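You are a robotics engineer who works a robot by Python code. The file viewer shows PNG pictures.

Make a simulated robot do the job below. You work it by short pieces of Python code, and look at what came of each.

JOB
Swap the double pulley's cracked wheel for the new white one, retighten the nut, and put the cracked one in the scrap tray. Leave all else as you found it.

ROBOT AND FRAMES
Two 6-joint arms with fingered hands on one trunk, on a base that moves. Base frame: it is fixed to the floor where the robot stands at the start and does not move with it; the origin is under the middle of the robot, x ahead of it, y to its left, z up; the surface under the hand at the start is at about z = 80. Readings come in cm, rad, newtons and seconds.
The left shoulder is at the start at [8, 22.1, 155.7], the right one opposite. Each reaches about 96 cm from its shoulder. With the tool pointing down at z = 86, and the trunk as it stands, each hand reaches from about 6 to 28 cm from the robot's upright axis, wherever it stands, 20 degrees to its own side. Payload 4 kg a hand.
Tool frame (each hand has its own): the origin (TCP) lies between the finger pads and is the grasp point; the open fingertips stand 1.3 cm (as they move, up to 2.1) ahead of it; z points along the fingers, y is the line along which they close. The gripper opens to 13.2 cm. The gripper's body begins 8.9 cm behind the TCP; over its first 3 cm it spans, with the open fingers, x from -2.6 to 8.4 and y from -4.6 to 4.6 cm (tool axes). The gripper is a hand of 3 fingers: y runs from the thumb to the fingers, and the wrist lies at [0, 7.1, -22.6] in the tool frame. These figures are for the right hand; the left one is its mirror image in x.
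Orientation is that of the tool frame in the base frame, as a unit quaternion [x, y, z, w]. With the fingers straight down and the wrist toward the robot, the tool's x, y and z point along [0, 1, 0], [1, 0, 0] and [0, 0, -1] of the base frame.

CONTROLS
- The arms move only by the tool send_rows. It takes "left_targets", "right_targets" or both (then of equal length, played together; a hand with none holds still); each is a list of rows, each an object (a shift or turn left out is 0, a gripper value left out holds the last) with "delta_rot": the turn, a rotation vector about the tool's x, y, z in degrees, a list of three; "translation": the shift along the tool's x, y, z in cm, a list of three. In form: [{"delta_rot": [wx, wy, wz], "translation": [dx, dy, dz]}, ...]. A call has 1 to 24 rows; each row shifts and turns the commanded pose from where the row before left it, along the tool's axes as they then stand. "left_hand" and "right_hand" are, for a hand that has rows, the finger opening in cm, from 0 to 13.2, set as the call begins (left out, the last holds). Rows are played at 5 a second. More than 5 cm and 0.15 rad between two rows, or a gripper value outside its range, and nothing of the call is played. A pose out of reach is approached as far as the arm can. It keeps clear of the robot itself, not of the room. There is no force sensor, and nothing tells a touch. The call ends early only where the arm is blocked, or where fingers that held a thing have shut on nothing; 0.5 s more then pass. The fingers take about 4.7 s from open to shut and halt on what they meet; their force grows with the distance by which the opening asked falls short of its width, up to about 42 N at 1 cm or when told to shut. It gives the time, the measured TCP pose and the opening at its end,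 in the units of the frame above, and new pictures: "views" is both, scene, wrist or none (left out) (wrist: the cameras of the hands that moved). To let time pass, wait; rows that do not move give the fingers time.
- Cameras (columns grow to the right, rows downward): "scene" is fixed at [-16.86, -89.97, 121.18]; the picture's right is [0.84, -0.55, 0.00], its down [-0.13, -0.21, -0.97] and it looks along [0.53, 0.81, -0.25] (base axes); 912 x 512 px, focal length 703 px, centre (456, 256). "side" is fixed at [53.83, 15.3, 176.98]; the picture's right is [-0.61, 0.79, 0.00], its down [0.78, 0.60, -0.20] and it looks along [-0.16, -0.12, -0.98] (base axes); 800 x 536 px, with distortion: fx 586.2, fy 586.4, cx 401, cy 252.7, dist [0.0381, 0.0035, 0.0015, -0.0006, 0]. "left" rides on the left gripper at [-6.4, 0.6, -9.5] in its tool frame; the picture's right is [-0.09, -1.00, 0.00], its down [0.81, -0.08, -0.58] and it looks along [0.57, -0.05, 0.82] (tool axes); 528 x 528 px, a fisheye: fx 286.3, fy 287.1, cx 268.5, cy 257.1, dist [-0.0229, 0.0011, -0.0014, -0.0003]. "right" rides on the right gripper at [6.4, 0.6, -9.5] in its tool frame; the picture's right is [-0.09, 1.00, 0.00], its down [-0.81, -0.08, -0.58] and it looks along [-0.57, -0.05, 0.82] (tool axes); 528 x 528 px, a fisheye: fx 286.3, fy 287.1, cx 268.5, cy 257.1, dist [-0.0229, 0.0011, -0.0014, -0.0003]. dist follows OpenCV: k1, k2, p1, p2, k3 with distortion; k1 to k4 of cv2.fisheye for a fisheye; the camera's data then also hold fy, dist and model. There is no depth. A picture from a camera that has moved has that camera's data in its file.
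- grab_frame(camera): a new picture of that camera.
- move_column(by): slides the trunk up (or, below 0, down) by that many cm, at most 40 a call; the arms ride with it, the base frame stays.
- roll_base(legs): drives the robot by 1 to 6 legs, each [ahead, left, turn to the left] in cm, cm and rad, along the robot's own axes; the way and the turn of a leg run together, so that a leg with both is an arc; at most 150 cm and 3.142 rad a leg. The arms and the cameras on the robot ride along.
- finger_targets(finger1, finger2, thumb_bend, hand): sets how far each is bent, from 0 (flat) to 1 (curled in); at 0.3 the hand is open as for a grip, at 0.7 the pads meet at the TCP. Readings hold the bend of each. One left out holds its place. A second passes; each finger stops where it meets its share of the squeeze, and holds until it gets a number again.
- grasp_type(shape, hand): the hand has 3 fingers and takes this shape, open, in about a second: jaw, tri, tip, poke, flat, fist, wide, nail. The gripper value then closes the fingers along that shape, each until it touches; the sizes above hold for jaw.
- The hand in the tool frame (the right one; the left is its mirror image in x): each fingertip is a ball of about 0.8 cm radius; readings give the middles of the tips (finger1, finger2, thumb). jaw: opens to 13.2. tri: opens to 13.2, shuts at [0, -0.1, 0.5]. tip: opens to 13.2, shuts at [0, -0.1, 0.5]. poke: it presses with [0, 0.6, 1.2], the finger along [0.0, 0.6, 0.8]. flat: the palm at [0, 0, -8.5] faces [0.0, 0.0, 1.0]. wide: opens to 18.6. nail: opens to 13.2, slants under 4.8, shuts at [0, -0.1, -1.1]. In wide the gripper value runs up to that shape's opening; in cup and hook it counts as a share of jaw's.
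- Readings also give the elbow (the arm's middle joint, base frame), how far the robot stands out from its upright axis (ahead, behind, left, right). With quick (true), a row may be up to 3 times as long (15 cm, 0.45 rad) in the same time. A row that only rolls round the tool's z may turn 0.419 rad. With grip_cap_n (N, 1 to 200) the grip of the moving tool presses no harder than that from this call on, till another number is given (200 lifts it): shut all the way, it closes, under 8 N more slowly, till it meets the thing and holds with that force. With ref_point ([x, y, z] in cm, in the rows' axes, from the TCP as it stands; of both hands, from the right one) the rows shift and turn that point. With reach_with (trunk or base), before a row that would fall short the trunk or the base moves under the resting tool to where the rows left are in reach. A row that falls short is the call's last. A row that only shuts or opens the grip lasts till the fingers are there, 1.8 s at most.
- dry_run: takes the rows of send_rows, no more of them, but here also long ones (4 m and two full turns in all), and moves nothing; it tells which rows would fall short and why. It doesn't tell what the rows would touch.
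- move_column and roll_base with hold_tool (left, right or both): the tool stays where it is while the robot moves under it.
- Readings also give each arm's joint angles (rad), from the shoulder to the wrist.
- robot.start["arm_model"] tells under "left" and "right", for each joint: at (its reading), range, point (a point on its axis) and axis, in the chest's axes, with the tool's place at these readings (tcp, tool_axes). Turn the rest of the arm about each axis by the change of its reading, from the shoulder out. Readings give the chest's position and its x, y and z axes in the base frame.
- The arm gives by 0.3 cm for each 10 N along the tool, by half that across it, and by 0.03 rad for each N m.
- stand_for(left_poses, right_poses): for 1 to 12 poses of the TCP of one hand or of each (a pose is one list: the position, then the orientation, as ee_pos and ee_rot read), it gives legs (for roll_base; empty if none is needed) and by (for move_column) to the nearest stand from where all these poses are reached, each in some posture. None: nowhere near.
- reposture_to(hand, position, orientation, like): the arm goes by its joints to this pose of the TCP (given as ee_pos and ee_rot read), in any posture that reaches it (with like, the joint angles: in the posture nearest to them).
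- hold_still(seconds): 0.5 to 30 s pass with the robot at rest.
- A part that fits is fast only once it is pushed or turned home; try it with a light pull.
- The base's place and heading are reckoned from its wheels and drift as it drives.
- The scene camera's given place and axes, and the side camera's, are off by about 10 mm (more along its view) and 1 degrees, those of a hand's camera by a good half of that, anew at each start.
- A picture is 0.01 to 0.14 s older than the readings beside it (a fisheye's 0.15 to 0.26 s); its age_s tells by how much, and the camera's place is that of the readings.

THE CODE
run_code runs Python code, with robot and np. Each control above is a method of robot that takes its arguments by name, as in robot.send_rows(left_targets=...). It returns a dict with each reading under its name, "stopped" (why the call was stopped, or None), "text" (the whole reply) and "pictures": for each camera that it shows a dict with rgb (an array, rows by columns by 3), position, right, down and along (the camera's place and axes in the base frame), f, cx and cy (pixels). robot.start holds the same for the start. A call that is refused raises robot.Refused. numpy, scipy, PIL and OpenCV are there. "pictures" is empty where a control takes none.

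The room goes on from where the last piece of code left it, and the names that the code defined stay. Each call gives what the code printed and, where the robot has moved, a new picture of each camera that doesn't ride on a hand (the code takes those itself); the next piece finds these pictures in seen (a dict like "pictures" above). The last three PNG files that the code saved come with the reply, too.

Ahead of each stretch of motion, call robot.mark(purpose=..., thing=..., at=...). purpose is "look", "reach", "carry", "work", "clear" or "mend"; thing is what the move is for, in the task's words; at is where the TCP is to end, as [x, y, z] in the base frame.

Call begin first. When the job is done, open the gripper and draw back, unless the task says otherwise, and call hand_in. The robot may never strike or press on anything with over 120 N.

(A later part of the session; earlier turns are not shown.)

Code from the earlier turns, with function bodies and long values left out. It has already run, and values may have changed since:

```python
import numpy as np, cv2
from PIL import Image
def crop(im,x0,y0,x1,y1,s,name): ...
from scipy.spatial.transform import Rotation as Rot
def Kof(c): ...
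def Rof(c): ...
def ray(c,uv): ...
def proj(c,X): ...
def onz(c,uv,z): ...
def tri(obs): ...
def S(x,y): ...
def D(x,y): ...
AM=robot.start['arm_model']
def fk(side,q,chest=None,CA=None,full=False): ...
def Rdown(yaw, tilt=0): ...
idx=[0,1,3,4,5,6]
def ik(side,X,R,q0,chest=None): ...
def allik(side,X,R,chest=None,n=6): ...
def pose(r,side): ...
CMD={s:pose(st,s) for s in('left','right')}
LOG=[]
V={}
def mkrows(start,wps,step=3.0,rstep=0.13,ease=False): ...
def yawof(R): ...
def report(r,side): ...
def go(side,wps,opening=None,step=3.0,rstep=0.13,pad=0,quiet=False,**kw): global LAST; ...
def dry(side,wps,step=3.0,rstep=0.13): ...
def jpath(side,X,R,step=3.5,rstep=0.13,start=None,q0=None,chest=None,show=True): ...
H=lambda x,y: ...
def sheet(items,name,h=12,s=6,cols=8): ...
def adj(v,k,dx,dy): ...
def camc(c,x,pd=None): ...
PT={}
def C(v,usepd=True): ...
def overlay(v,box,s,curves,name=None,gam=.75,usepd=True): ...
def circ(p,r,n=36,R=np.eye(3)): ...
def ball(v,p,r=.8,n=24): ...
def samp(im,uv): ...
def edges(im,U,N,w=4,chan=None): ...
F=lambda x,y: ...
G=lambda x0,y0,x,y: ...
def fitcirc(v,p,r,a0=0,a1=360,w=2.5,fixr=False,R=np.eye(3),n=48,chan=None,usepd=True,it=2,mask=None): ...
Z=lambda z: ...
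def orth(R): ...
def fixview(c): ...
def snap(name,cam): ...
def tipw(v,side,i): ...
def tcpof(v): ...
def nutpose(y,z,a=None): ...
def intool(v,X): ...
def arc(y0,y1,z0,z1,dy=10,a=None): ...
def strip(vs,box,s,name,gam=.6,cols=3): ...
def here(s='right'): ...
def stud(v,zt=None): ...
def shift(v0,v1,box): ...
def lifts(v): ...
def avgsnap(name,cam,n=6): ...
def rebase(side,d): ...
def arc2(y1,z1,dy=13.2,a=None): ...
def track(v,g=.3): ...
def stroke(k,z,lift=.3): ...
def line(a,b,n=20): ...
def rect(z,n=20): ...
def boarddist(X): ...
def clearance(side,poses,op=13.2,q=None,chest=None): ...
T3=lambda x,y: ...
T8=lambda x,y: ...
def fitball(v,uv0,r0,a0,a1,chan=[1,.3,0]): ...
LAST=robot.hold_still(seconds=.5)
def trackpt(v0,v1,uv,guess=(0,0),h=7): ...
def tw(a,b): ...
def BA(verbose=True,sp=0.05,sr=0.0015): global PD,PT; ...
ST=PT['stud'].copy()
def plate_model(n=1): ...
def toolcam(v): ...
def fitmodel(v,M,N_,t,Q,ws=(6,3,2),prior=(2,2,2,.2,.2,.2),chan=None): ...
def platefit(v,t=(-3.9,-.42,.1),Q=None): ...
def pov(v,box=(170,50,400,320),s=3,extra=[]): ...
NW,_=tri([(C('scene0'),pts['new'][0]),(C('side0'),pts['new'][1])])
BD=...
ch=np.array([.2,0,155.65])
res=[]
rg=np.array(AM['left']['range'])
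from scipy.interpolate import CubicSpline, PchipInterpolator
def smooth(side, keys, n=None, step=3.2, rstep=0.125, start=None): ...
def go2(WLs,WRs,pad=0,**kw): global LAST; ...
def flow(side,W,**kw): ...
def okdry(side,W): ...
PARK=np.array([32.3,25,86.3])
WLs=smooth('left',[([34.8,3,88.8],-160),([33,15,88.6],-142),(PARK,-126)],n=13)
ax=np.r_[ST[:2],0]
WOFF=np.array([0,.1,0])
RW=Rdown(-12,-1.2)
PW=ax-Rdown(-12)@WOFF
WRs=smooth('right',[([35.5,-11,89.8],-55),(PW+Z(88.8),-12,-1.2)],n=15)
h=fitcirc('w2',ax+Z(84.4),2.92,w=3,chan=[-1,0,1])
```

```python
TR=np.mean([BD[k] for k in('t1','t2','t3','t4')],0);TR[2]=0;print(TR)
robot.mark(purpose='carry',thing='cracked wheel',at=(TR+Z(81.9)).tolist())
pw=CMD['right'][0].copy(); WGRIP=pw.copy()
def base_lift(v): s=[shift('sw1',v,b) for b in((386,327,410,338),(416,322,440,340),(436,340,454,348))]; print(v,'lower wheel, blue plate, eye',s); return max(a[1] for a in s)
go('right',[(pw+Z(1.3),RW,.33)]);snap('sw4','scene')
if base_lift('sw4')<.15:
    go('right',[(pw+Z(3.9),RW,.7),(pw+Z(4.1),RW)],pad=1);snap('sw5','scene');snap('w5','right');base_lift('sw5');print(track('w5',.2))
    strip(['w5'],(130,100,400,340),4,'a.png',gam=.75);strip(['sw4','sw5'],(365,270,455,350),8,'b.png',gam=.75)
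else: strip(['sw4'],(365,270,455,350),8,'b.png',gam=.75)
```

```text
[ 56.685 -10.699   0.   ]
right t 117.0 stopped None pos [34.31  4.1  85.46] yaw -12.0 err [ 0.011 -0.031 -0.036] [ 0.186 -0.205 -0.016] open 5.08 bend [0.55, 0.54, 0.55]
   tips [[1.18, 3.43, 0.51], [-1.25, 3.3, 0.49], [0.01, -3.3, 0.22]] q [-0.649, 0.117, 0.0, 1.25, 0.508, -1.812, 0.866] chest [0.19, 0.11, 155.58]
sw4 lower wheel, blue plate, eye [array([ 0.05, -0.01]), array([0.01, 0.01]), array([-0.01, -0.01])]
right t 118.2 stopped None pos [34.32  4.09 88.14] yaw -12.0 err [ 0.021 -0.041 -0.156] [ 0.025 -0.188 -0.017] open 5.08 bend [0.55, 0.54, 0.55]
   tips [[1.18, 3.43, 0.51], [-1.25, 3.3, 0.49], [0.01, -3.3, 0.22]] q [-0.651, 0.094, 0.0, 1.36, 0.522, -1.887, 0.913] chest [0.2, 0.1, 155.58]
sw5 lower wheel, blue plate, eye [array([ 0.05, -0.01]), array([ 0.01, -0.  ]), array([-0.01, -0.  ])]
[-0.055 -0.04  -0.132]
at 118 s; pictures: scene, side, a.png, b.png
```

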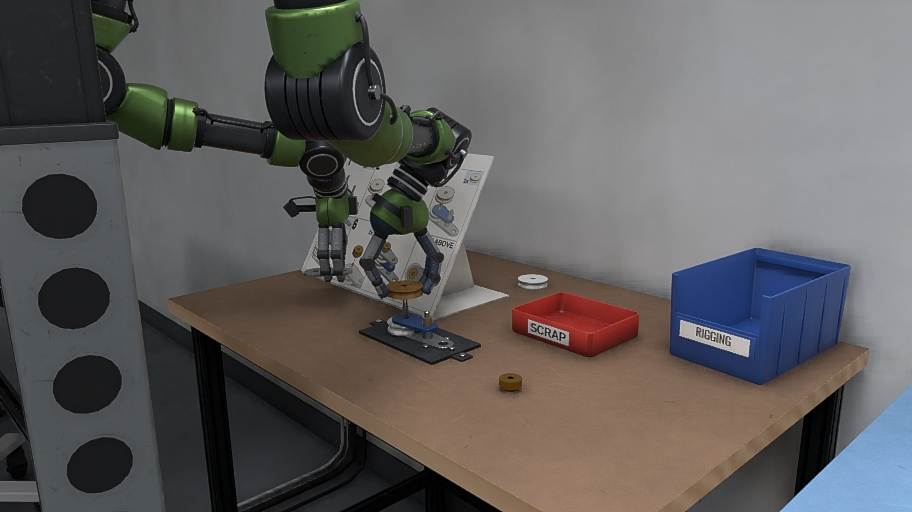

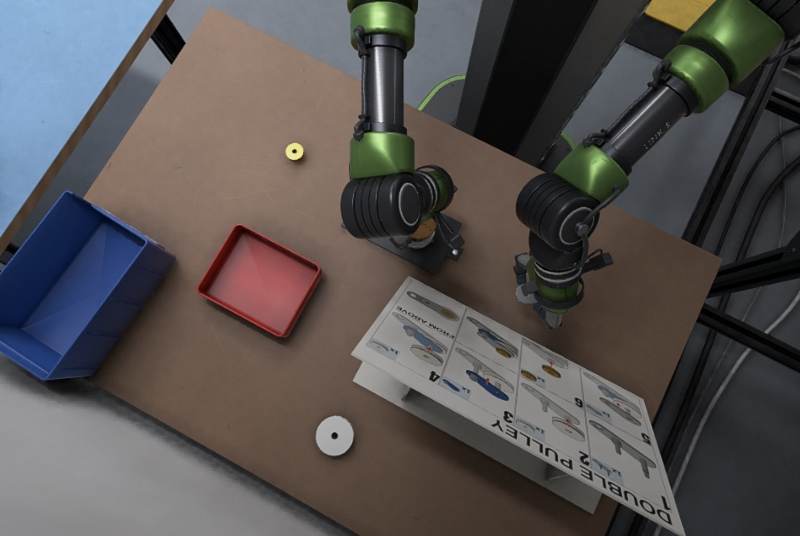

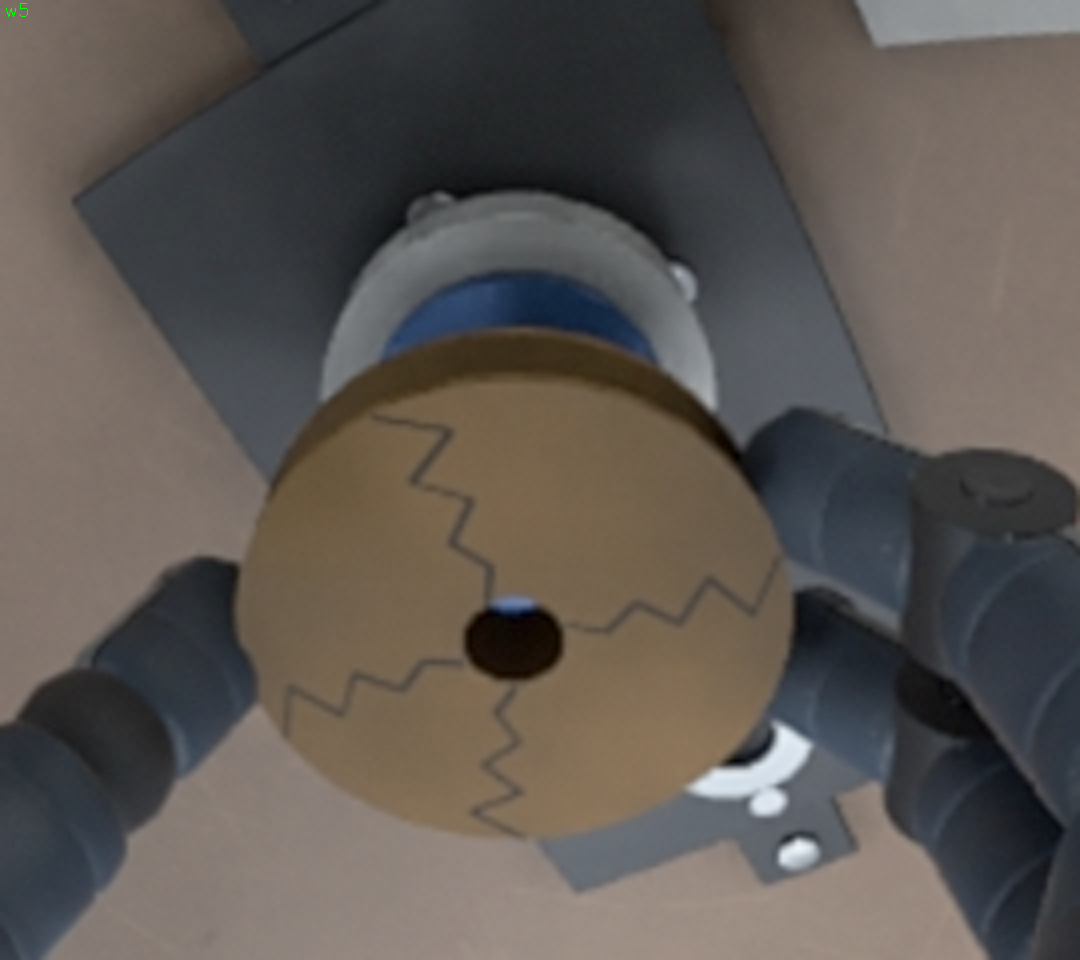

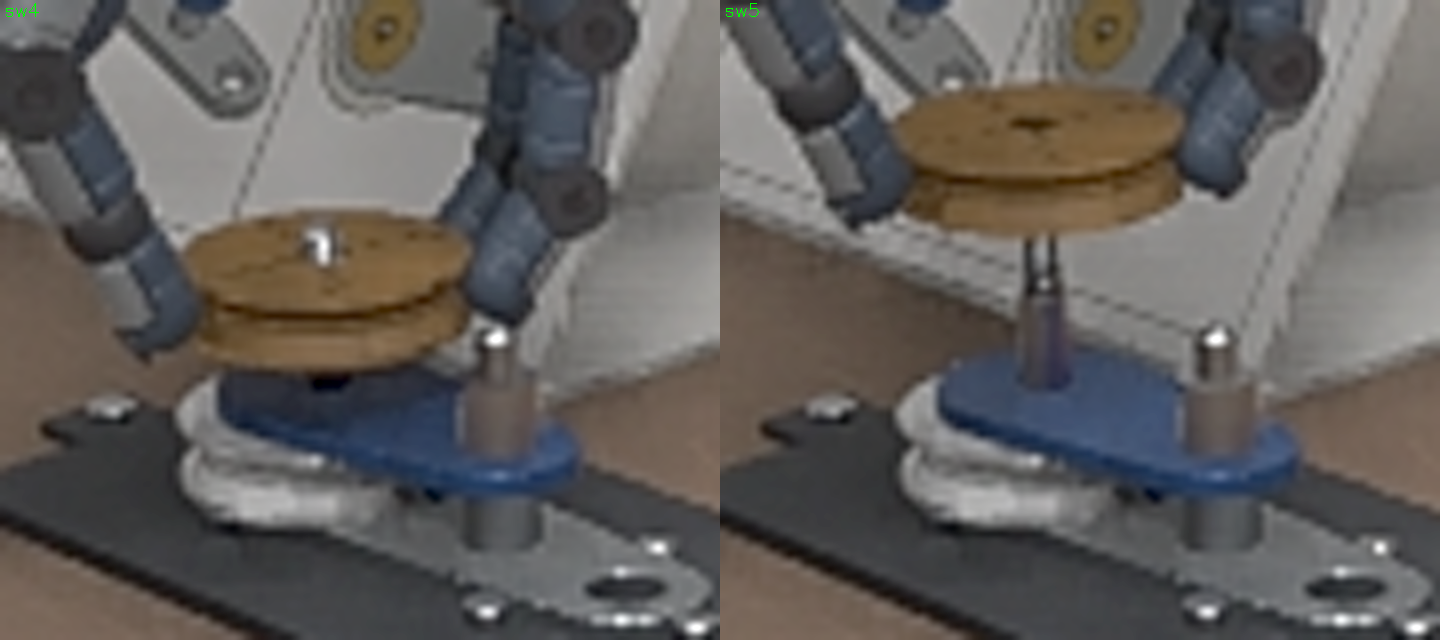

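```python
W=smooth('right',[([35.6,1.5,89],-21,-1.2),([45,-7,89.2],-55,-1),(TR+[-.6,0,86.8],-84,-1),(TR+Z(83.2),-88,-1),(TR+Z(81.85),-88,-1)],step=2.8)
clearance('right',W,5.1)
if okdry('right',W):
    flow('right',W,pad=1);snap('t1','right');snap('st1','scene');snap('dt1','side');print(track('t1',.3))
    overlay('t1',(0,0,528,528),2,[],'a.png');overlay('dt1',(340,175,470,275),9,[],'b.png')
```

```text
[34.734  3.075 88.631] yaw -16 [-0.61  0.08  1.39  0.54 -1.89  0.94] e 0.00 tips 8.0 minz 88.2 cam 13.0 hand 16.0 forearm 17.8
[35.761  1.261 89.011] yaw -22 [-0.55  0.06  1.42  0.56 -1.88  1.  ] e 0.00 tips 9.0 minz 88.5 cam 11.9 hand 16.1 forearm 18.7
[37.123 -0.521 89.082] yaw -28 [-0.48  0.05  1.43  0.57 -1.86  1.04] e 0.00 tips 10.2 minz 88.6 cam 10.6 hand 16.0 forearm 19.7
[38.766 -2.303 89.135] yaw -35 [-0.41  0.06  1.43  0.59 -1.84  1.08] e 0.00 tips 11.8 minz 88.7 cam 9.8 hand 16.0 forearm 20.7
[40.611 -3.998 89.171] yaw -41 [-0.35  0.07  1.42  0.6  -1.81  1.11] e 0.00 tips 12.0 minz 88.7 cam 9.8 hand 16.2 forearm 21.9
[42.58  -5.521 89.192] yaw -47 [-0.29  0.09  1.39  0.62 -1.78  1.15] e 0.00 tips 12.2 minz 88.7 cam 10.7 hand 16.6 forearm 23.1
[44.596 -6.785 89.2  ] yaw -54 [-0.24  0.12  1.36  0.63 -1.74  1.2 ] e 0.00 tips 12.5 minz 88.7 cam 12.1 hand 17.0 forearm 24.2
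[46.865 -7.847 89.127] yaw -60 [-0.19  0.15  1.31  0.64 -1.69  1.25] e 0.00 tips 13.1 minz 88.7 cam 13.9 hand 17.4 forearm 25.1
[49.66  -8.898 88.837] yaw -67 [-0.16  0.21  1.23  0.66 -1.62  1.3 ] e 0.00 tips 14.2 minz 88.4 cam 16.3 hand 18.0 forearm 26.0
[52.478 -9.813 88.341] yaw -74 [-0.12  0.27  1.13  0.67 -1.54  1.34] e 0.00 tips 15.8 minz 87.9 cam 18.9 hand 18.9 forearm 26.8
[ 54.796 -10.458  87.654] yaw -80 [-0.1   0.33  1.02  0.68 -1.45  1.37] e 0.00 tips 17.4 minz 87.2 cam 21.2 hand 19.8 forearm 27.4
[ 56.09  -10.699  86.793] yaw -84 [-0.09  0.37  0.94  0.7  -1.37  1.4 ] e 0.00 tips 18.4 minz 86.3 cam 22.7 hand 20.3 forearm 27.6
[ 56.607 -10.699  84.478] yaw -87 [-0.09  0.42  0.79  0.72 -1.26  1.37] e 0.00 tips 19.3 minz 84.0 cam 23.7 hand 20.6 forearm 27.5
[ 56.685 -10.699  82.599] yaw -88 [-0.09  0.47  0.64  0.75 -1.18  1.31] e 0.00 tips 19.8 minz 82.1 cam 24.2 hand 20.8 forearm 27.3
[ 56.685 -10.699  81.85 ] yaw -88 [-0.09  0.5   0.57  0.76 -1.15  1.28] e 0.00 tips 19.9 minz 81.4 cam 24.3 hand 20.8 forearm 27.3
right 15 every row is in reach
right t 121.7 stopped None pos [ 56.6  -10.77  81.84] yaw -87.9 err [-0.085 -0.071 -0.01 ] [-0.034  0.132  0.061] open 5.08 bend [0.55, 0.54, 0.55]
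   tips [[1.18, 3.43, 0.51], [-1.25, 3.3, 0.49], [0.01, -3.3, 0.22]] q [-0.096, 0.476, 0.0, 0.604, 0.752, -1.161, 1.29] chest [0.24, 0.0, 155.63]
[-0.019 -0.047 -0.006]
at 122 s; pictures: scene, side, a.png, b.png
```

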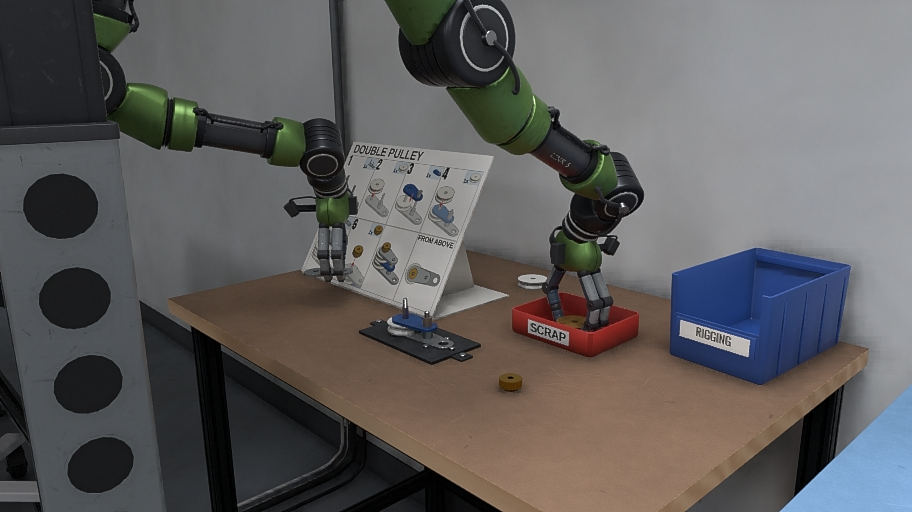

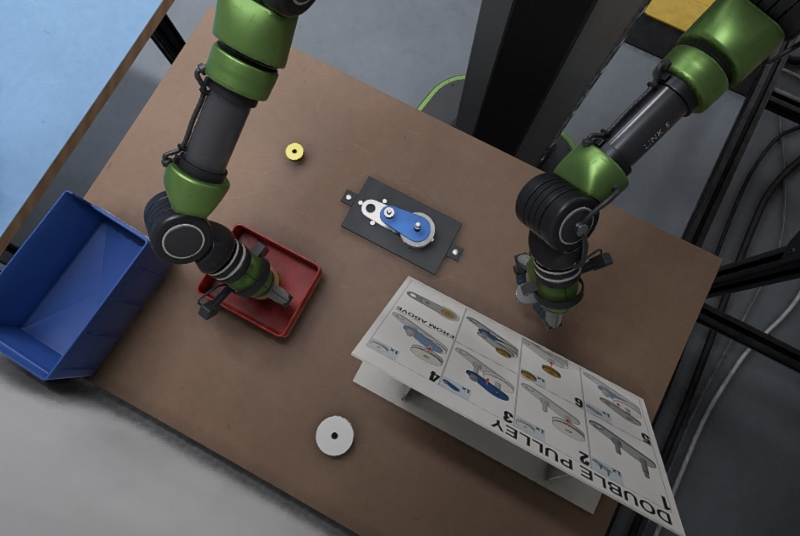

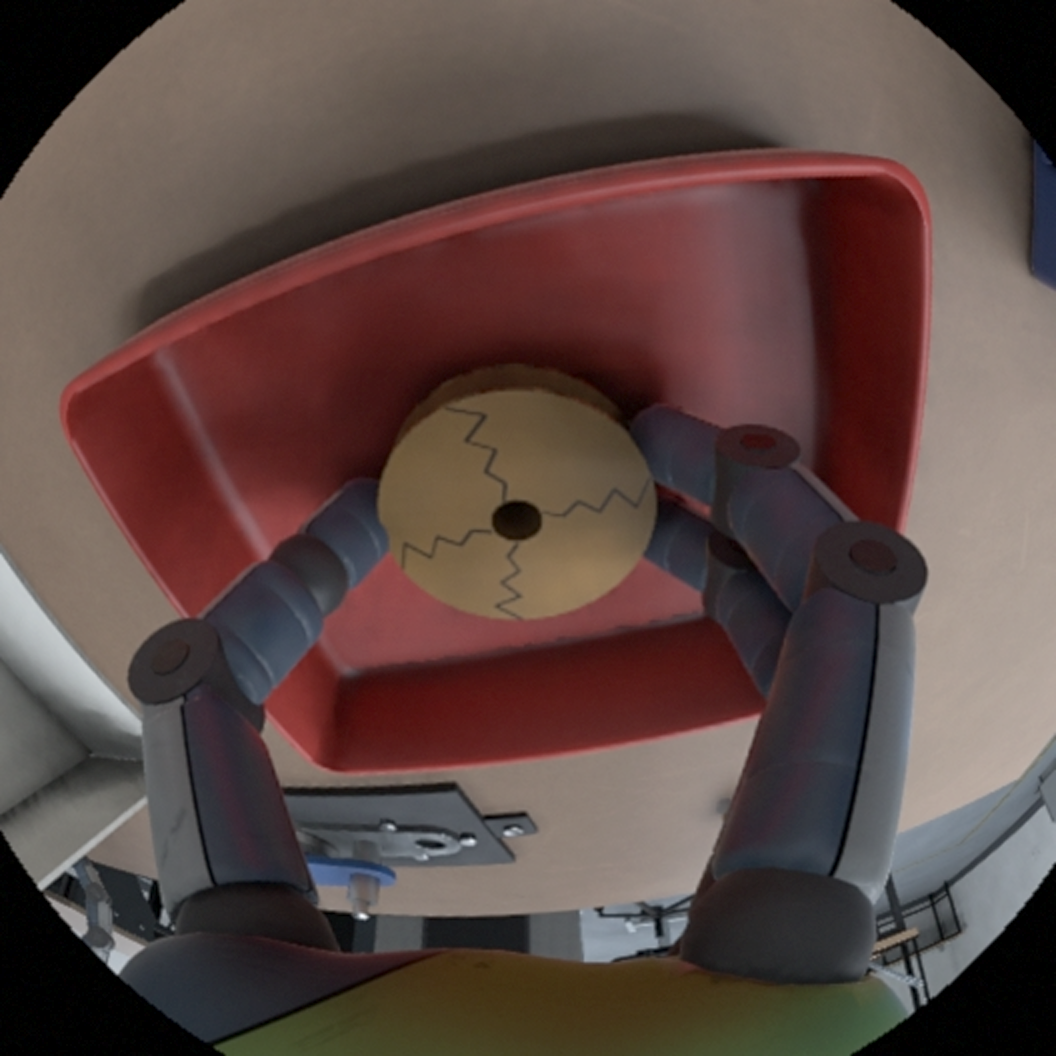

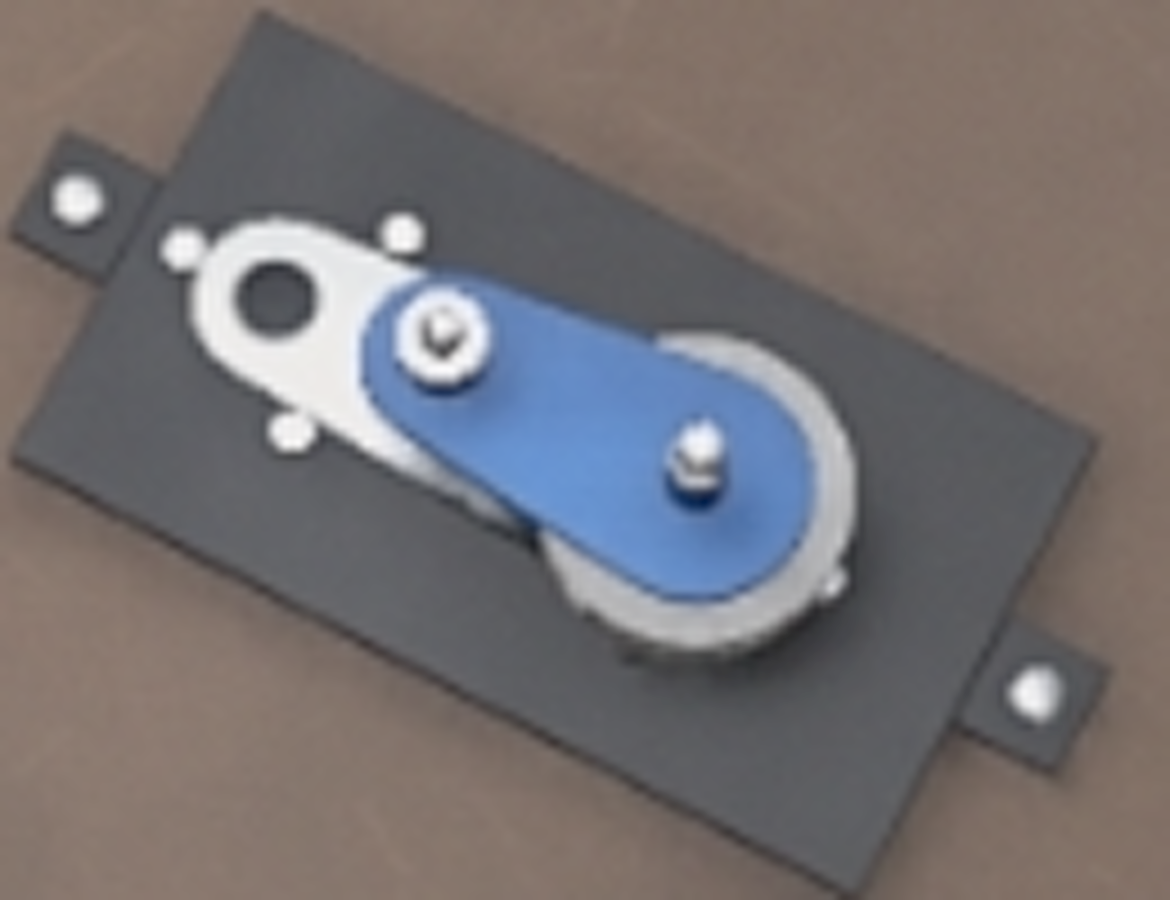

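```python
robot.mark(purpose='clear',thing='cracked wheel',at=[59,-5.5,89])
W=[here()]+smooth('right',[(TR+Z(85.8),-90,-1),([59,-5.5,89],-100,-1)],step=2.4)
if okdry('right',W):
    flow('right',W,opening=7.2);snap('t2','right');print(track('t2',.3))
ch=np.array(LAST['chest position'])
for dz in(8,16,25,26):
    print(dz);clearance('right',[CMD['right']],7.2,chest=ch-Z(dz));clearance('left',[pose(LAST,'left')],3.4,chest=ch-Z(dz))
NWp=np.r_[NW[:2],0]
W=smooth('right',[([66,3,89.5],-100,-1),(NWp+Z(87),-100,-1),(NWp+Z(81.4),-100,-1)])
clearance('right',W,7.2,chest=ch-Z(25))
```

```text
right 8 every row is in reach
right t 124.8 stopped None pos [58.94 -5.41 89.09] yaw -99.9 err [-0.06  0.09  0.09] [0.196 0.012 0.13 ] open 7.05 bend [0.48, 0.49, 0.48]
   tips [[1.14, 4.39, 0.52], [-1.23, 4.26, 0.54], [-0.01, -4.53, 0.43]] q [-0.199, 0.394, 0.0, 0.97, 0.689, -1.18, 1.731] chest [0.22, 0.02, 155.63]
[-0.06   0.094  0.101]
8
[58.982 -5.472 89.03 ] yaw -100 [-0.2   0.36  1.26  0.64 -1.38  1.9 ] e 0.00 tips 15.5 minz 88.6 cam 20.9 hand 16.1 forearm 22.8
[32.07 24.97 86.4 ] yaw -126 [-0.14 -0.48  2.05 -0.64 -1.27 -1.95] e 0.00 tips 6.7 minz 85.9 cam 18.9 hand 13.5 forearm 24.2
16
[58.982 -5.472 89.03 ] yaw -100 [-0.2   0.37  1.48  0.63 -1.56  2.03] e 0.00 tips 15.5 minz 88.6 cam 20.9 hand 16.1 forearm 22.8
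[32.07 24.97 86.4 ] yaw -126 [-0.14 -0.48  2.29 -0.61 -1.46 -2.09] e 0.00 tips 6.7 minz 85.9 cam 18.9 hand 13.5 forearm 24.2
25
[58.982 -5.472 89.03 ] yaw -100 [-0.2   0.44  1.65  0.64 -1.75  2.17] e 0.00 tips 15.5 minz 88.6 cam 20.9 hand 16.1 forearm 22.8
[32.07 24.97 86.4 ] yaw -126 [-0.14 -0.4   2.51 -0.61 -1.71 -2.26] e 0.00 tips 6.7 minz 85.9 cam 18.9 hand 13.5 forearm 24.2
26
[58.982 -5.472 89.03 ] yaw -100 [-0.2   0.45  1.66  0.64 -1.77  2.19] e 0.00 tips 15.5 minz 88.6 cam 20.9 hand 16.1 forearm 22.8
[32.07 24.97 86.4 ] yaw -126 [-0.14 -0.38  2.53 -0.62 -1.74 -2.29] e 0.00 tips 6.7 minz 85.9 cam 18.9 hand 13.5 forearm 24.2
[60.311 -4.359 89.207] yaw -100 [-0.21  0.48  1.59  0.63 -1.73  2.17] e 0.00 tips 15.7 minz 88.7 cam 20.7 hand 15.6 forearm 21.9
[62.534 -2.223 89.404] yaw -100 [-0.24  0.55  1.48  0.62 -1.68  2.17] e 0.00 tips 16.3 minz 88.9 cam 20.4 hand 14.8 forearm 20.3
[64.397  0.049 89.484] yaw -100 [-0.27  0.61  1.37  0.6  -1.63  2.16] e 0.00 tips 17.0 minz 89.0 cam 20.3 hand 14.3 forearm 18.6
[65.771  2.445 89.5  ] yaw -100 [-0.31  0.67  1.27  0.59 -1.58  2.16] e 0.00 tips 17.7 minz 89.0 cam 20.1 hand 13.6 forearm 16.8
[66.722  5.349 89.38 ] yaw -100 [-0.35  0.72  1.16  0.58 -1.51  2.17] e 0.00 tips 17.8 minz 88.9 cam 19.8 hand 12.5 forearm 14.5
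[67.56   8.993 88.902] yaw -100 [-0.4   0.79  1.02  0.56 -1.43  2.17] e 0.00 tips 17.5 minz 88.4 cam 19.9 hand 11.7 forearm 11.8
[68.172 12.183 88.118] yaw -100 [-0.44  0.86  0.87  0.56 -1.33  2.16] e 0.00 tips 17.9 minz 87.6 cam 20.5 hand 11.4 forearm 9.5
[68.431 13.68  87.091] yaw -100 [-0.46  0.9   0.76  0.56 -1.27  2.14] e 0.00 tips 18.6 minz 86.6 cam 21.2 hand 11.4 forearm 8.3
[68.432 13.69  84.933] yaw -100 [-0.46  0.91  0.69  0.57 -1.21  2.1 ] e 0.00 tips 19.7 minz 84.5 cam 22.2 hand 11.4 forearm 7.8
[68.432 13.69  82.506] yaw -100 [-0.46  0.93  0.57  0.6  -1.13  2.05] e 0.00 tips 20.9 minz 82.0 cam 23.4 hand 11.5 forearm 7.6
[68.432 13.69  81.4  ] yaw -100 [-0.46  0.95  0.5   0.61 -1.09  2.01] e 0.00 tips 21.5 minz 80.9 cam 23.9 hand 11.6 forearm 7.6
at 125 s; pictures: scene, side
```

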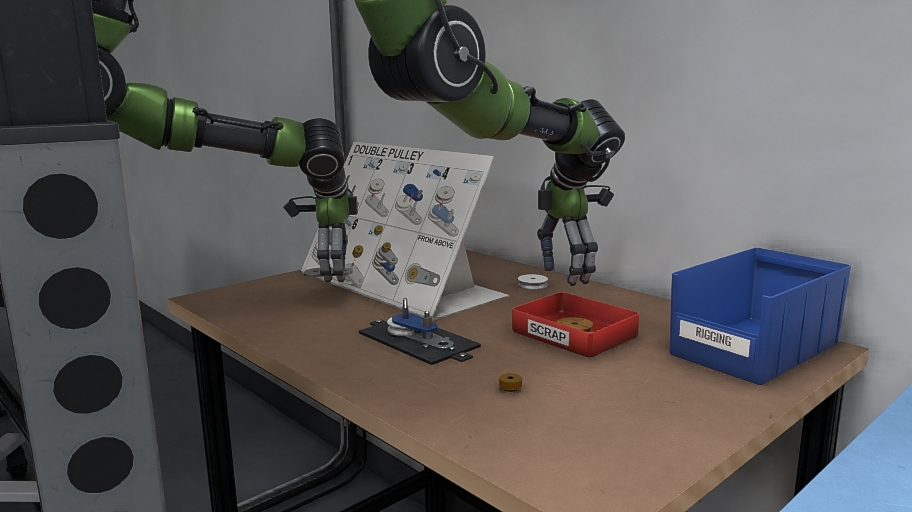

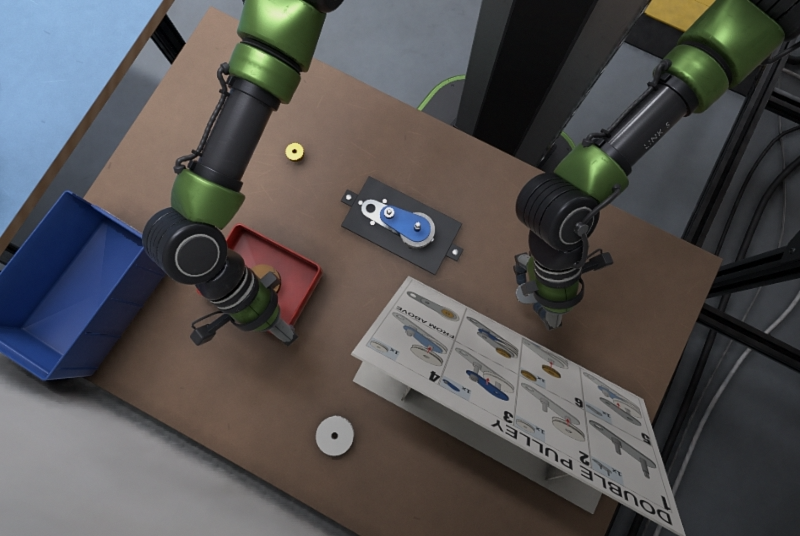

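```python
robot.mark(purpose='reach',thing='new white wheel',at=(NWp+Z(81.5)).tolist())
LAST=r=robot.move_column(by=-25,hold_tool='both');LOG.append(r);report(r,'left');report(r,'right');print(r['left_elbow'],r['right_elbow'])
snap('l8','left');snap('t3','right');platefit('l8');print(V['t3']['tcp'][0]-CMD['right'][0],V['l8']['tcp'][0]-CMD['left'][0])
```

```text
left t 128.9 stopped None pos [32.24 24.99 86.23] yaw -125.7 err [-0.031 -0.012 -0.084] [ 0.038 -0.253  0.253] open 3.37 bend [0.61, 0.61, 0.6]
   tips [[-1.17, 2.37, 0.51], [1.15, 2.34, 0.48], [0.03, -2.42, 0.3]] q [-0.145, -0.405, 0.0, 2.513, -0.614, -1.703, -2.26] chest [0.26, 0.05, 130.64]
right t 128.9 stopped None pos [59.05 -5.39 89.15] yaw -99.9 err [0.068 0.082 0.12 ] [0.196 0.012 0.13 ] open 7.05 bend [0.48, 0.49, 0.48]
   tips [[1.14, 4.39, 0.52], [-1.23, 4.26, 0.54], [-0.01, -4.53, 0.43]] q [-0.197, 0.429, 0.0, 1.663, 0.642, -1.759, 2.175] chest [0.26, 0.05, 130.64]
[-3.15, 23.56, 94.38] [26.7, -18.29, 97.96]
l8 axle hole [-3.956 -0.279  0.172] pin hole [ 1.265  0.212 -0.073] rot [ 5.64   3.28  -1.371] 0.18
[0.033 0.011 0.051] [ 0.066 -0.015 -0.024]
at 129 s; pictures: scene, side
```

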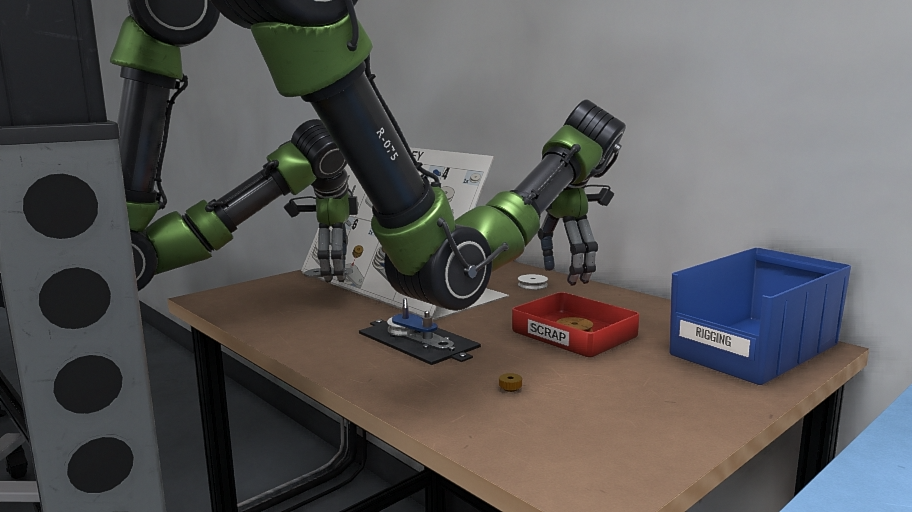

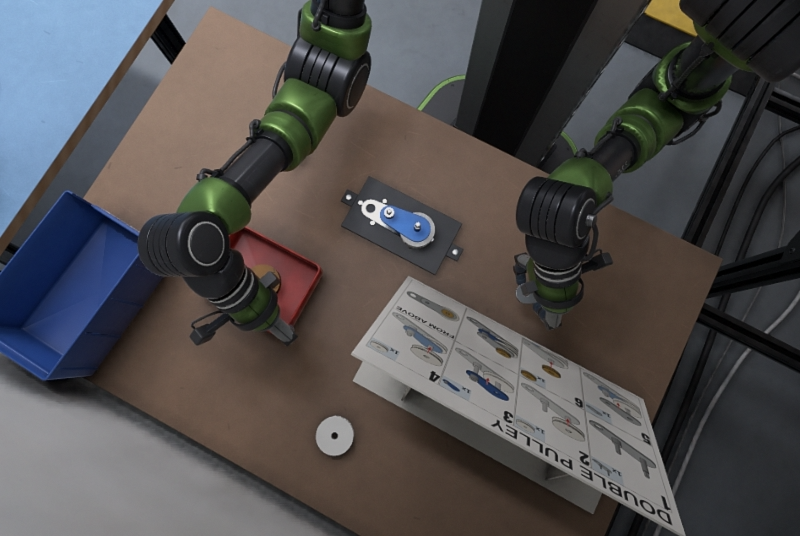

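```python
RN=Rdown(-100,-1.2)
W=smooth('right',[([66,3,89.3],-100,-1),(NWp+[0,-.5,86.2],-100,-1.2)])
if okdry('right',W):
    flow('right',W,opening=7.4,pad=1);snap('v1','right');snap('sv1','scene');snap('dv1','side');print(track('v1',.3))
    h=fitcirc('v1',NWp+Z(81.45),2.92,w=8,chan=[0,0,-1],it=3);h2=fitcirc('v1',h[0],.53,w=3,chan=[1,1,1]);print(h,h2)
    overlay('v1',(0,0,528,528),2,[circ(h[0],h[1])],'a.png');overlay('dv1',(220,260,420,480),4,[],'b.png')
```

```text
right 9 every row is in reach
right t 131.6 stopped None pos [68.32 13.31 86.26] yaw -99.9 err [-0.112  0.12   0.06 ] [ 0.393 -0.023  0.13 ] open 7.26 bend [0.48, 0.48, 0.48]
   tips [[1.14, 4.39, 0.52], [-1.24, 4.58, 0.46], [0.02, -4.63, 0.36]] q [-0.452, 0.874, 0.0, 0.792, 0.564, -1.274, 2.135] chest [0.2, 0.14, 130.66]
[-0.073  0.105  0.049]
(array([68.36 , 13.704, 81.45 ]), np.float64(2.918905411352996), np.float64(0.007032958865538008)) (array([68.354, 13.7  , 81.45 ]), np.float64(0.5181432122234998), np.float64(0.005604968297673596))
at 132 s; pictures: scene, side, a.png, b.png
```

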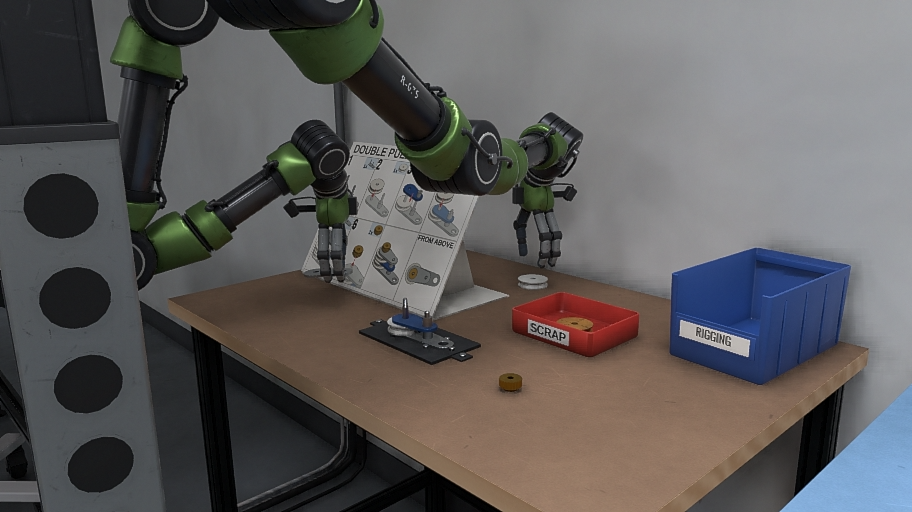

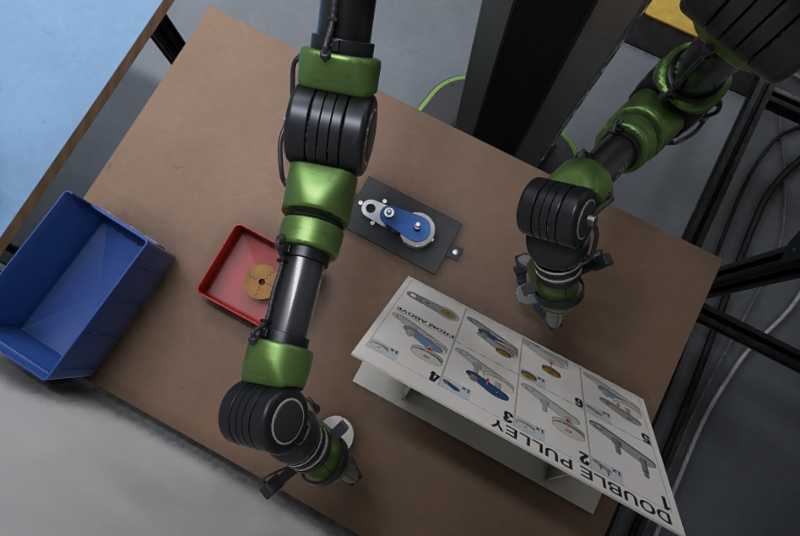

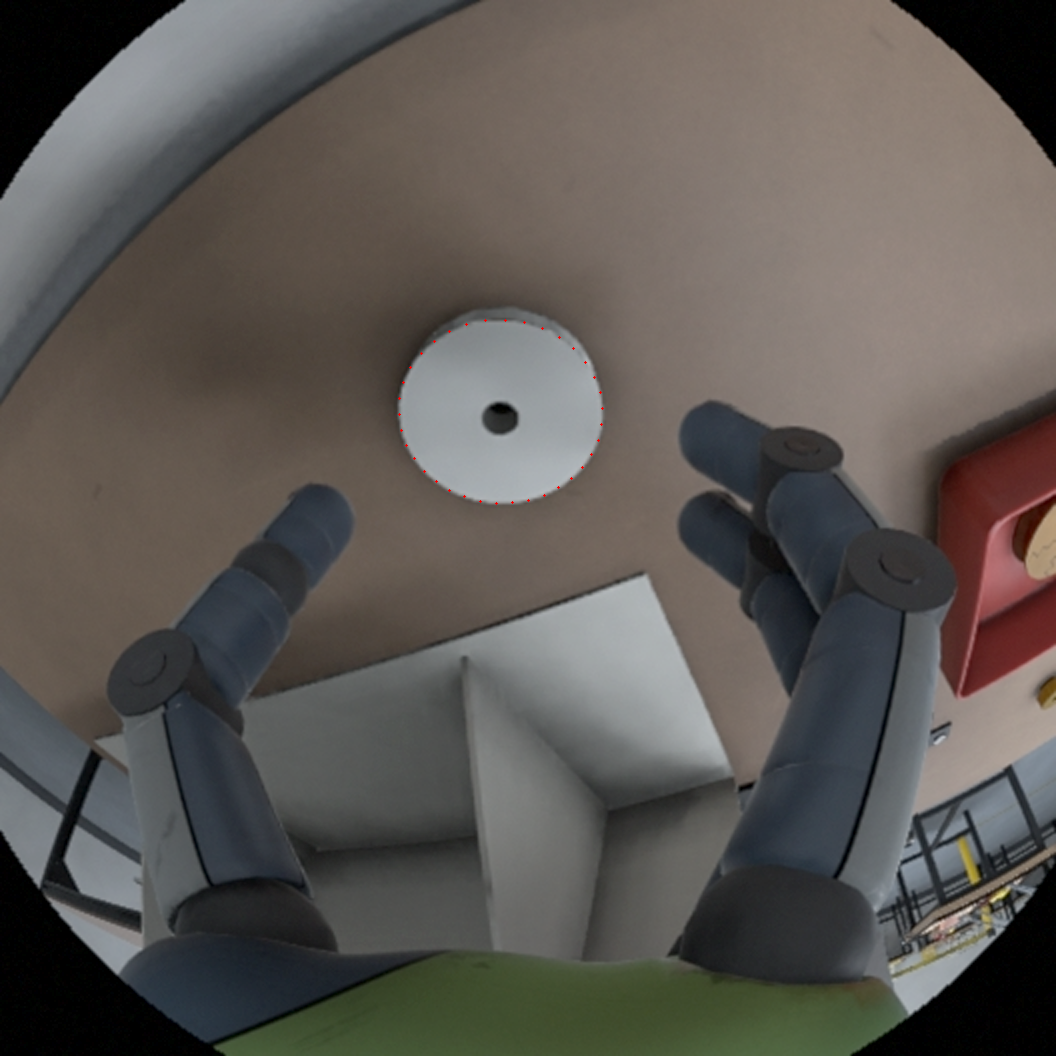

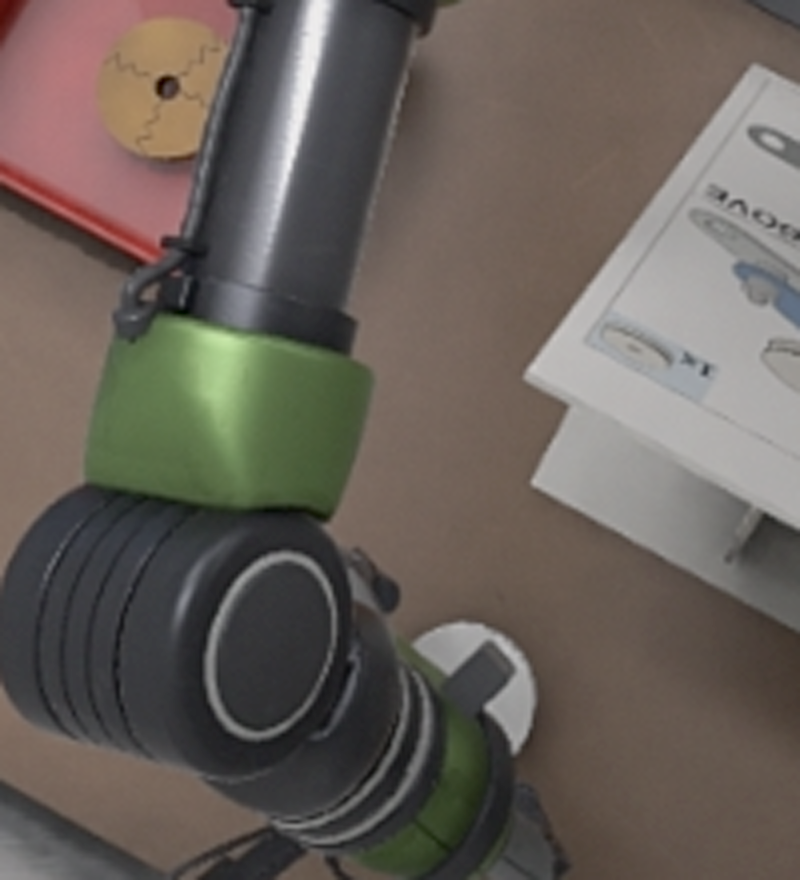

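```python
PNW=np.array([68.37,13.68,0])-Rdown(-100)@WOFF
flow('right',smooth('right',[(PNW+Z(83),-100,-1.2),(PNW+Z(81.5),-100,-1.2)],n=6),opening=6.9,pad=1)
snap('v2','right');print(V['v2']['tcp'][0]-CMD['right'][0])
h=fitcirc('v2',NWp+Z(81.45),2.92,w=5,chan=[0,0,-1],it=3);print(h,intool('v2',h[0]))
if np.linalg.norm(intool('v2',h[0])[:2]-WOFF[:2])<.3:
    go('right',[here()],opening=4.3,pad=1,grip_cap_n=12)
    snap('v3','right');snap('sv3','scene')
    strip(['v2','v3','w5'],(160,150,360,340),2.5,'a.png',gam=.75);strip(['sv3'],(495,245,575,305),10,'b.png',gam=.75)
```

```text
right t 133.2 stopped None pos [68.45 13.78 81.69] yaw -99.9 err [0.063 0.002 0.19 ] [-0.198 -0.201  0.132] open 6.81 bend [0.49, 0.49, 0.48]
   tips [[1.12, 4.17, 0.47], [-1.19, 4.17, 0.5], [-0.03, -4.36, 0.44]] q [-0.461, 0.92, 0.0, 0.572, 0.592, -1.121, 2.04] chest [0.21, 0.14, 130.66]
[ 0.089 -0.002  0.092]
(array([68.539, 13.598, 81.45 ]), np.float64(2.8615269317500016), np.float64(0.008020599333224743)) [0.092 0.161 0.146]
right t 134.4 stopped None pos [68.45 13.79 81.7 ] yaw -99.9 err [0.063 0.012 0.2  ] [-0.198 -0.201  0.132] open 5.13 bend [0.55, 0.54, 0.54]
   tips [[1.18, 3.33, 0.5], [-1.22, 3.42, 0.51], [0.03, -3.28, 0.28]] q [-0.461, 0.918, 0.0, 0.572, 0.592, -1.121, 2.04] chest [0.21, 0.14, 130.66]
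at 134 s; pictures: scene, side, a.png, b.png
```

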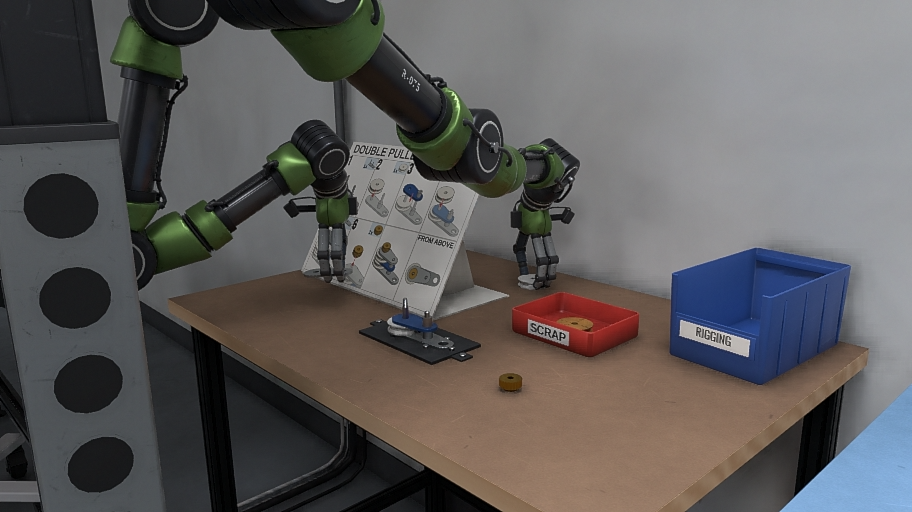

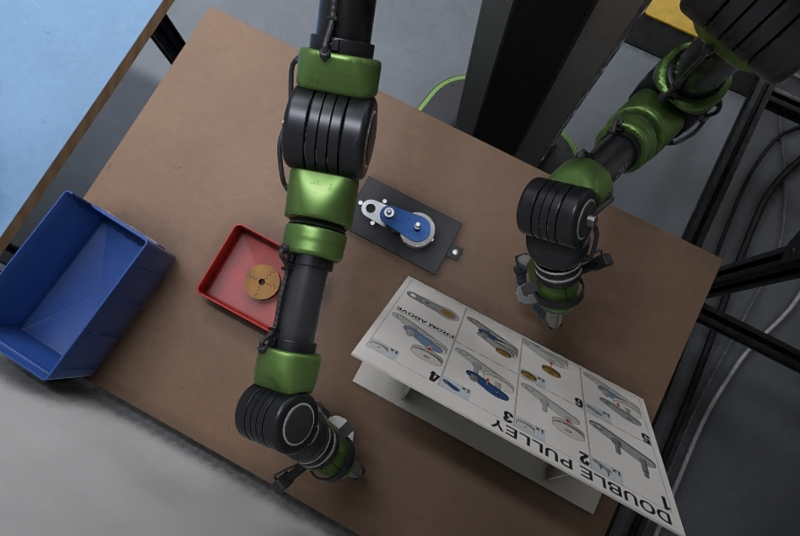

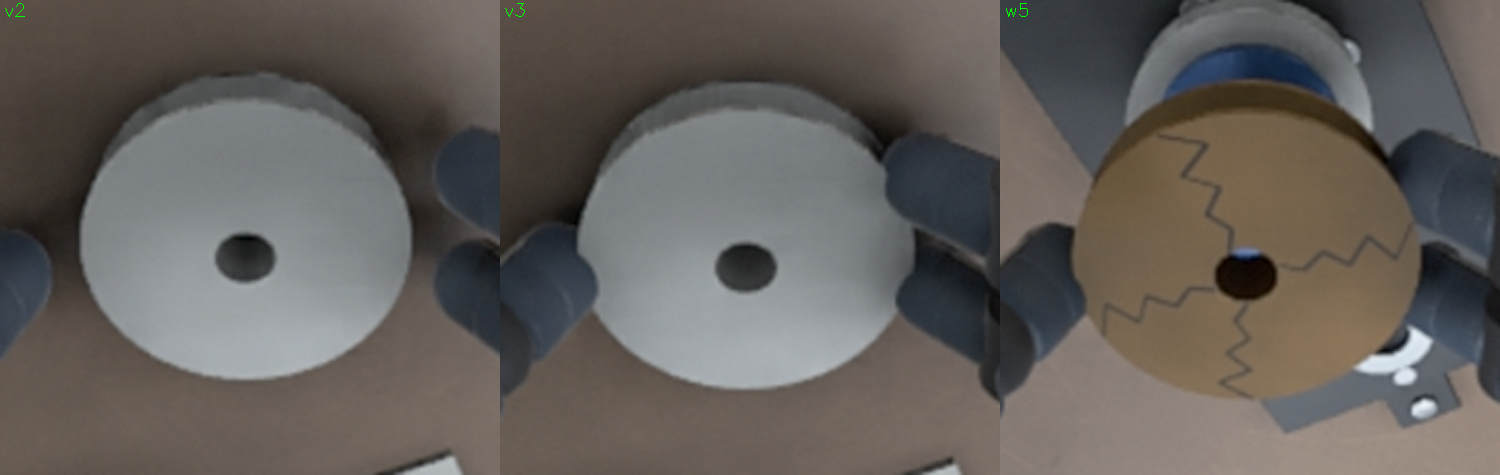

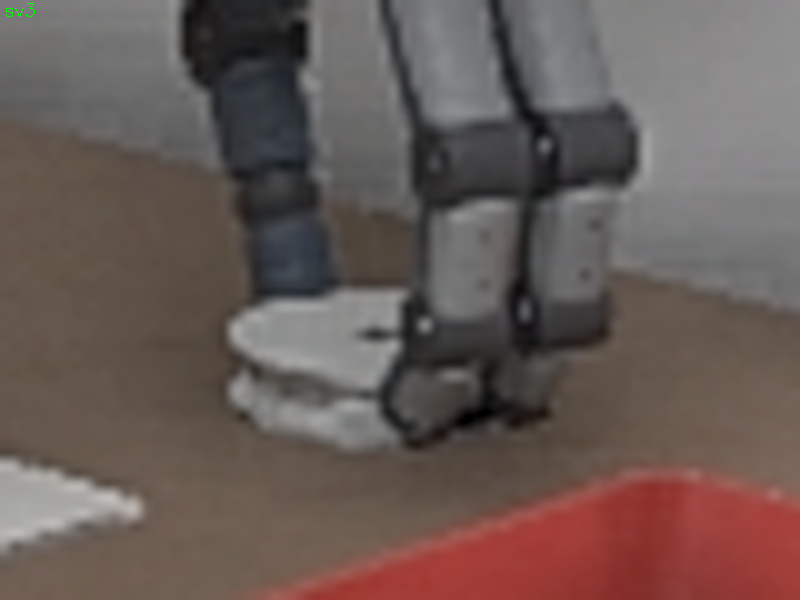

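```python
WP={}
def wheelfit(v,t=(0,.1,0),hole=True):
    a=np.radians(np.r_[np.linspace(-65,50,30),np.linspace(125,245,30),np.linspace(85,95,3)]); u=np.c_[np.cos(a),np.sin(a),0*a]
    b=np.radians(np.linspace(50,310,20)); w=np.c_[np.cos(b),np.sin(b),0*b]
    M=np.vstack([2.92*u,.52*w]) if hole else 2.92*u; N_=np.vstack([u,-w]) if hole else u
    t,Q,e=fitmodel(v,M,N_,t,np.eye(3),ws=(7,4,2,1.5),prior=(2,2,2,.1,.1,.001),chan=[-.6,-.6,-.5] if v[0]!='w' else [-1,-.4,.5]); WP[v]=(t,Q)
    print(v,'top centre',t,'bottom centre',t+1.4*Q[:,2],'tilt',np.degrees(Rot.from_matrix(Q).as_rotvec()),round(e,2)); return t,Q
for v in('w2','w3'): wheelfit(v,(0,.1,-.2),False)
for v in('w5','v2','v3'): wheelfit(v)
robot.mark(purpose='carry',thing='new white wheel',at=(PW+Z(84.6)).tolist())
flow('right',smooth('right',[(PNW+Z(84.5),-100,-1.2)],n=4));snap('v4','right');t,Q=wheelfit('v4')
if np.linalg.norm(t-WP['v3'][0])<.2:
    W=smooth('right',[([67,7.5,88],-100,-1.2),([58,-5,89.3],-95,-1.2)])
    if okdry('right',W):
        flow('right',W);snap('v5','right');wheelfit('v5');print(track('v5',.3))
strip([v for v in('v3','v4','v5') if v in V],(160,150,360,340),2.5,'a.png',gam=.75)
```

```text
w2 top centre [ 0.023  0.064 -0.079] bottom centre [0.004 0.031 1.321] tilt [ 1.334 -0.797 -0.001] 0.06
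w3 top centre [ 0.025  0.156 -0.267] bottom centre [0.02  0.117 1.133] tilt [ 1.577 -0.213 -0.001] 0.07
w5 top centre [ 0.064  0.182 -0.339] bottom centre [0.06  0.124 1.06 ] tilt [ 2.379 -0.142 -0.005] 0.07
v2 top centre [-0.057  0.134  0.367] bottom centre [-0.075  0.1    1.766] tilt [ 1.415 -0.764 -0.002] 0.11
v3 top centre [-0.08   0.147  0.088] bottom centre [-0.078  0.107  1.488] tilt [1.643 0.087 0.002] 0.11
right t 135.8 stopped None pos [68.34 13.82 84.55] yaw -100.0 err [-0.047  0.042  0.05 ] [ 0.02  -0.337  0.019] open 5.07 bend [0.55, 0.54, 0.55]
   tips [[1.18, 3.33, 0.5], [-1.22, 3.42, 0.51], [0.06, -3.35, 0.37]] q [-0.461, 0.892, 0.0, 0.714, 0.565, -1.213, 2.107] chest [0.21, 0.14, 130.66]
v4 top centre [-0.046  0.151  0.1  ] bottom centre [-0.055  0.118  1.499] tilt [ 1.339 -0.373 -0.   ] 0.17
right 10 every row is in reach
right t 138.4 stopped None pos [58.04 -5.06 89.38] yaw -95.3 err [ 0.04 -0.06  0.08] [-0.059  0.062 -0.273] open 5.06 bend [0.55, 0.54, 0.55]
   tips [[1.18, 3.33, 0.5], [-1.22, 3.42, 0.51], [0.06, -3.35, 0.37]] q [-0.208, 0.426, 0.0, 1.677, 0.663, -1.808, 2.129] chest [0.23, 0.09, 130.67]
v5 top centre [-0.051  0.155  0.116] bottom centre [-0.07   0.122  1.516] tilt [ 1.323 -0.795  0.   ] 0.13
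[ 0.042 -0.023  0.066]
at 138 s; pictures: scene, side, a.png
```

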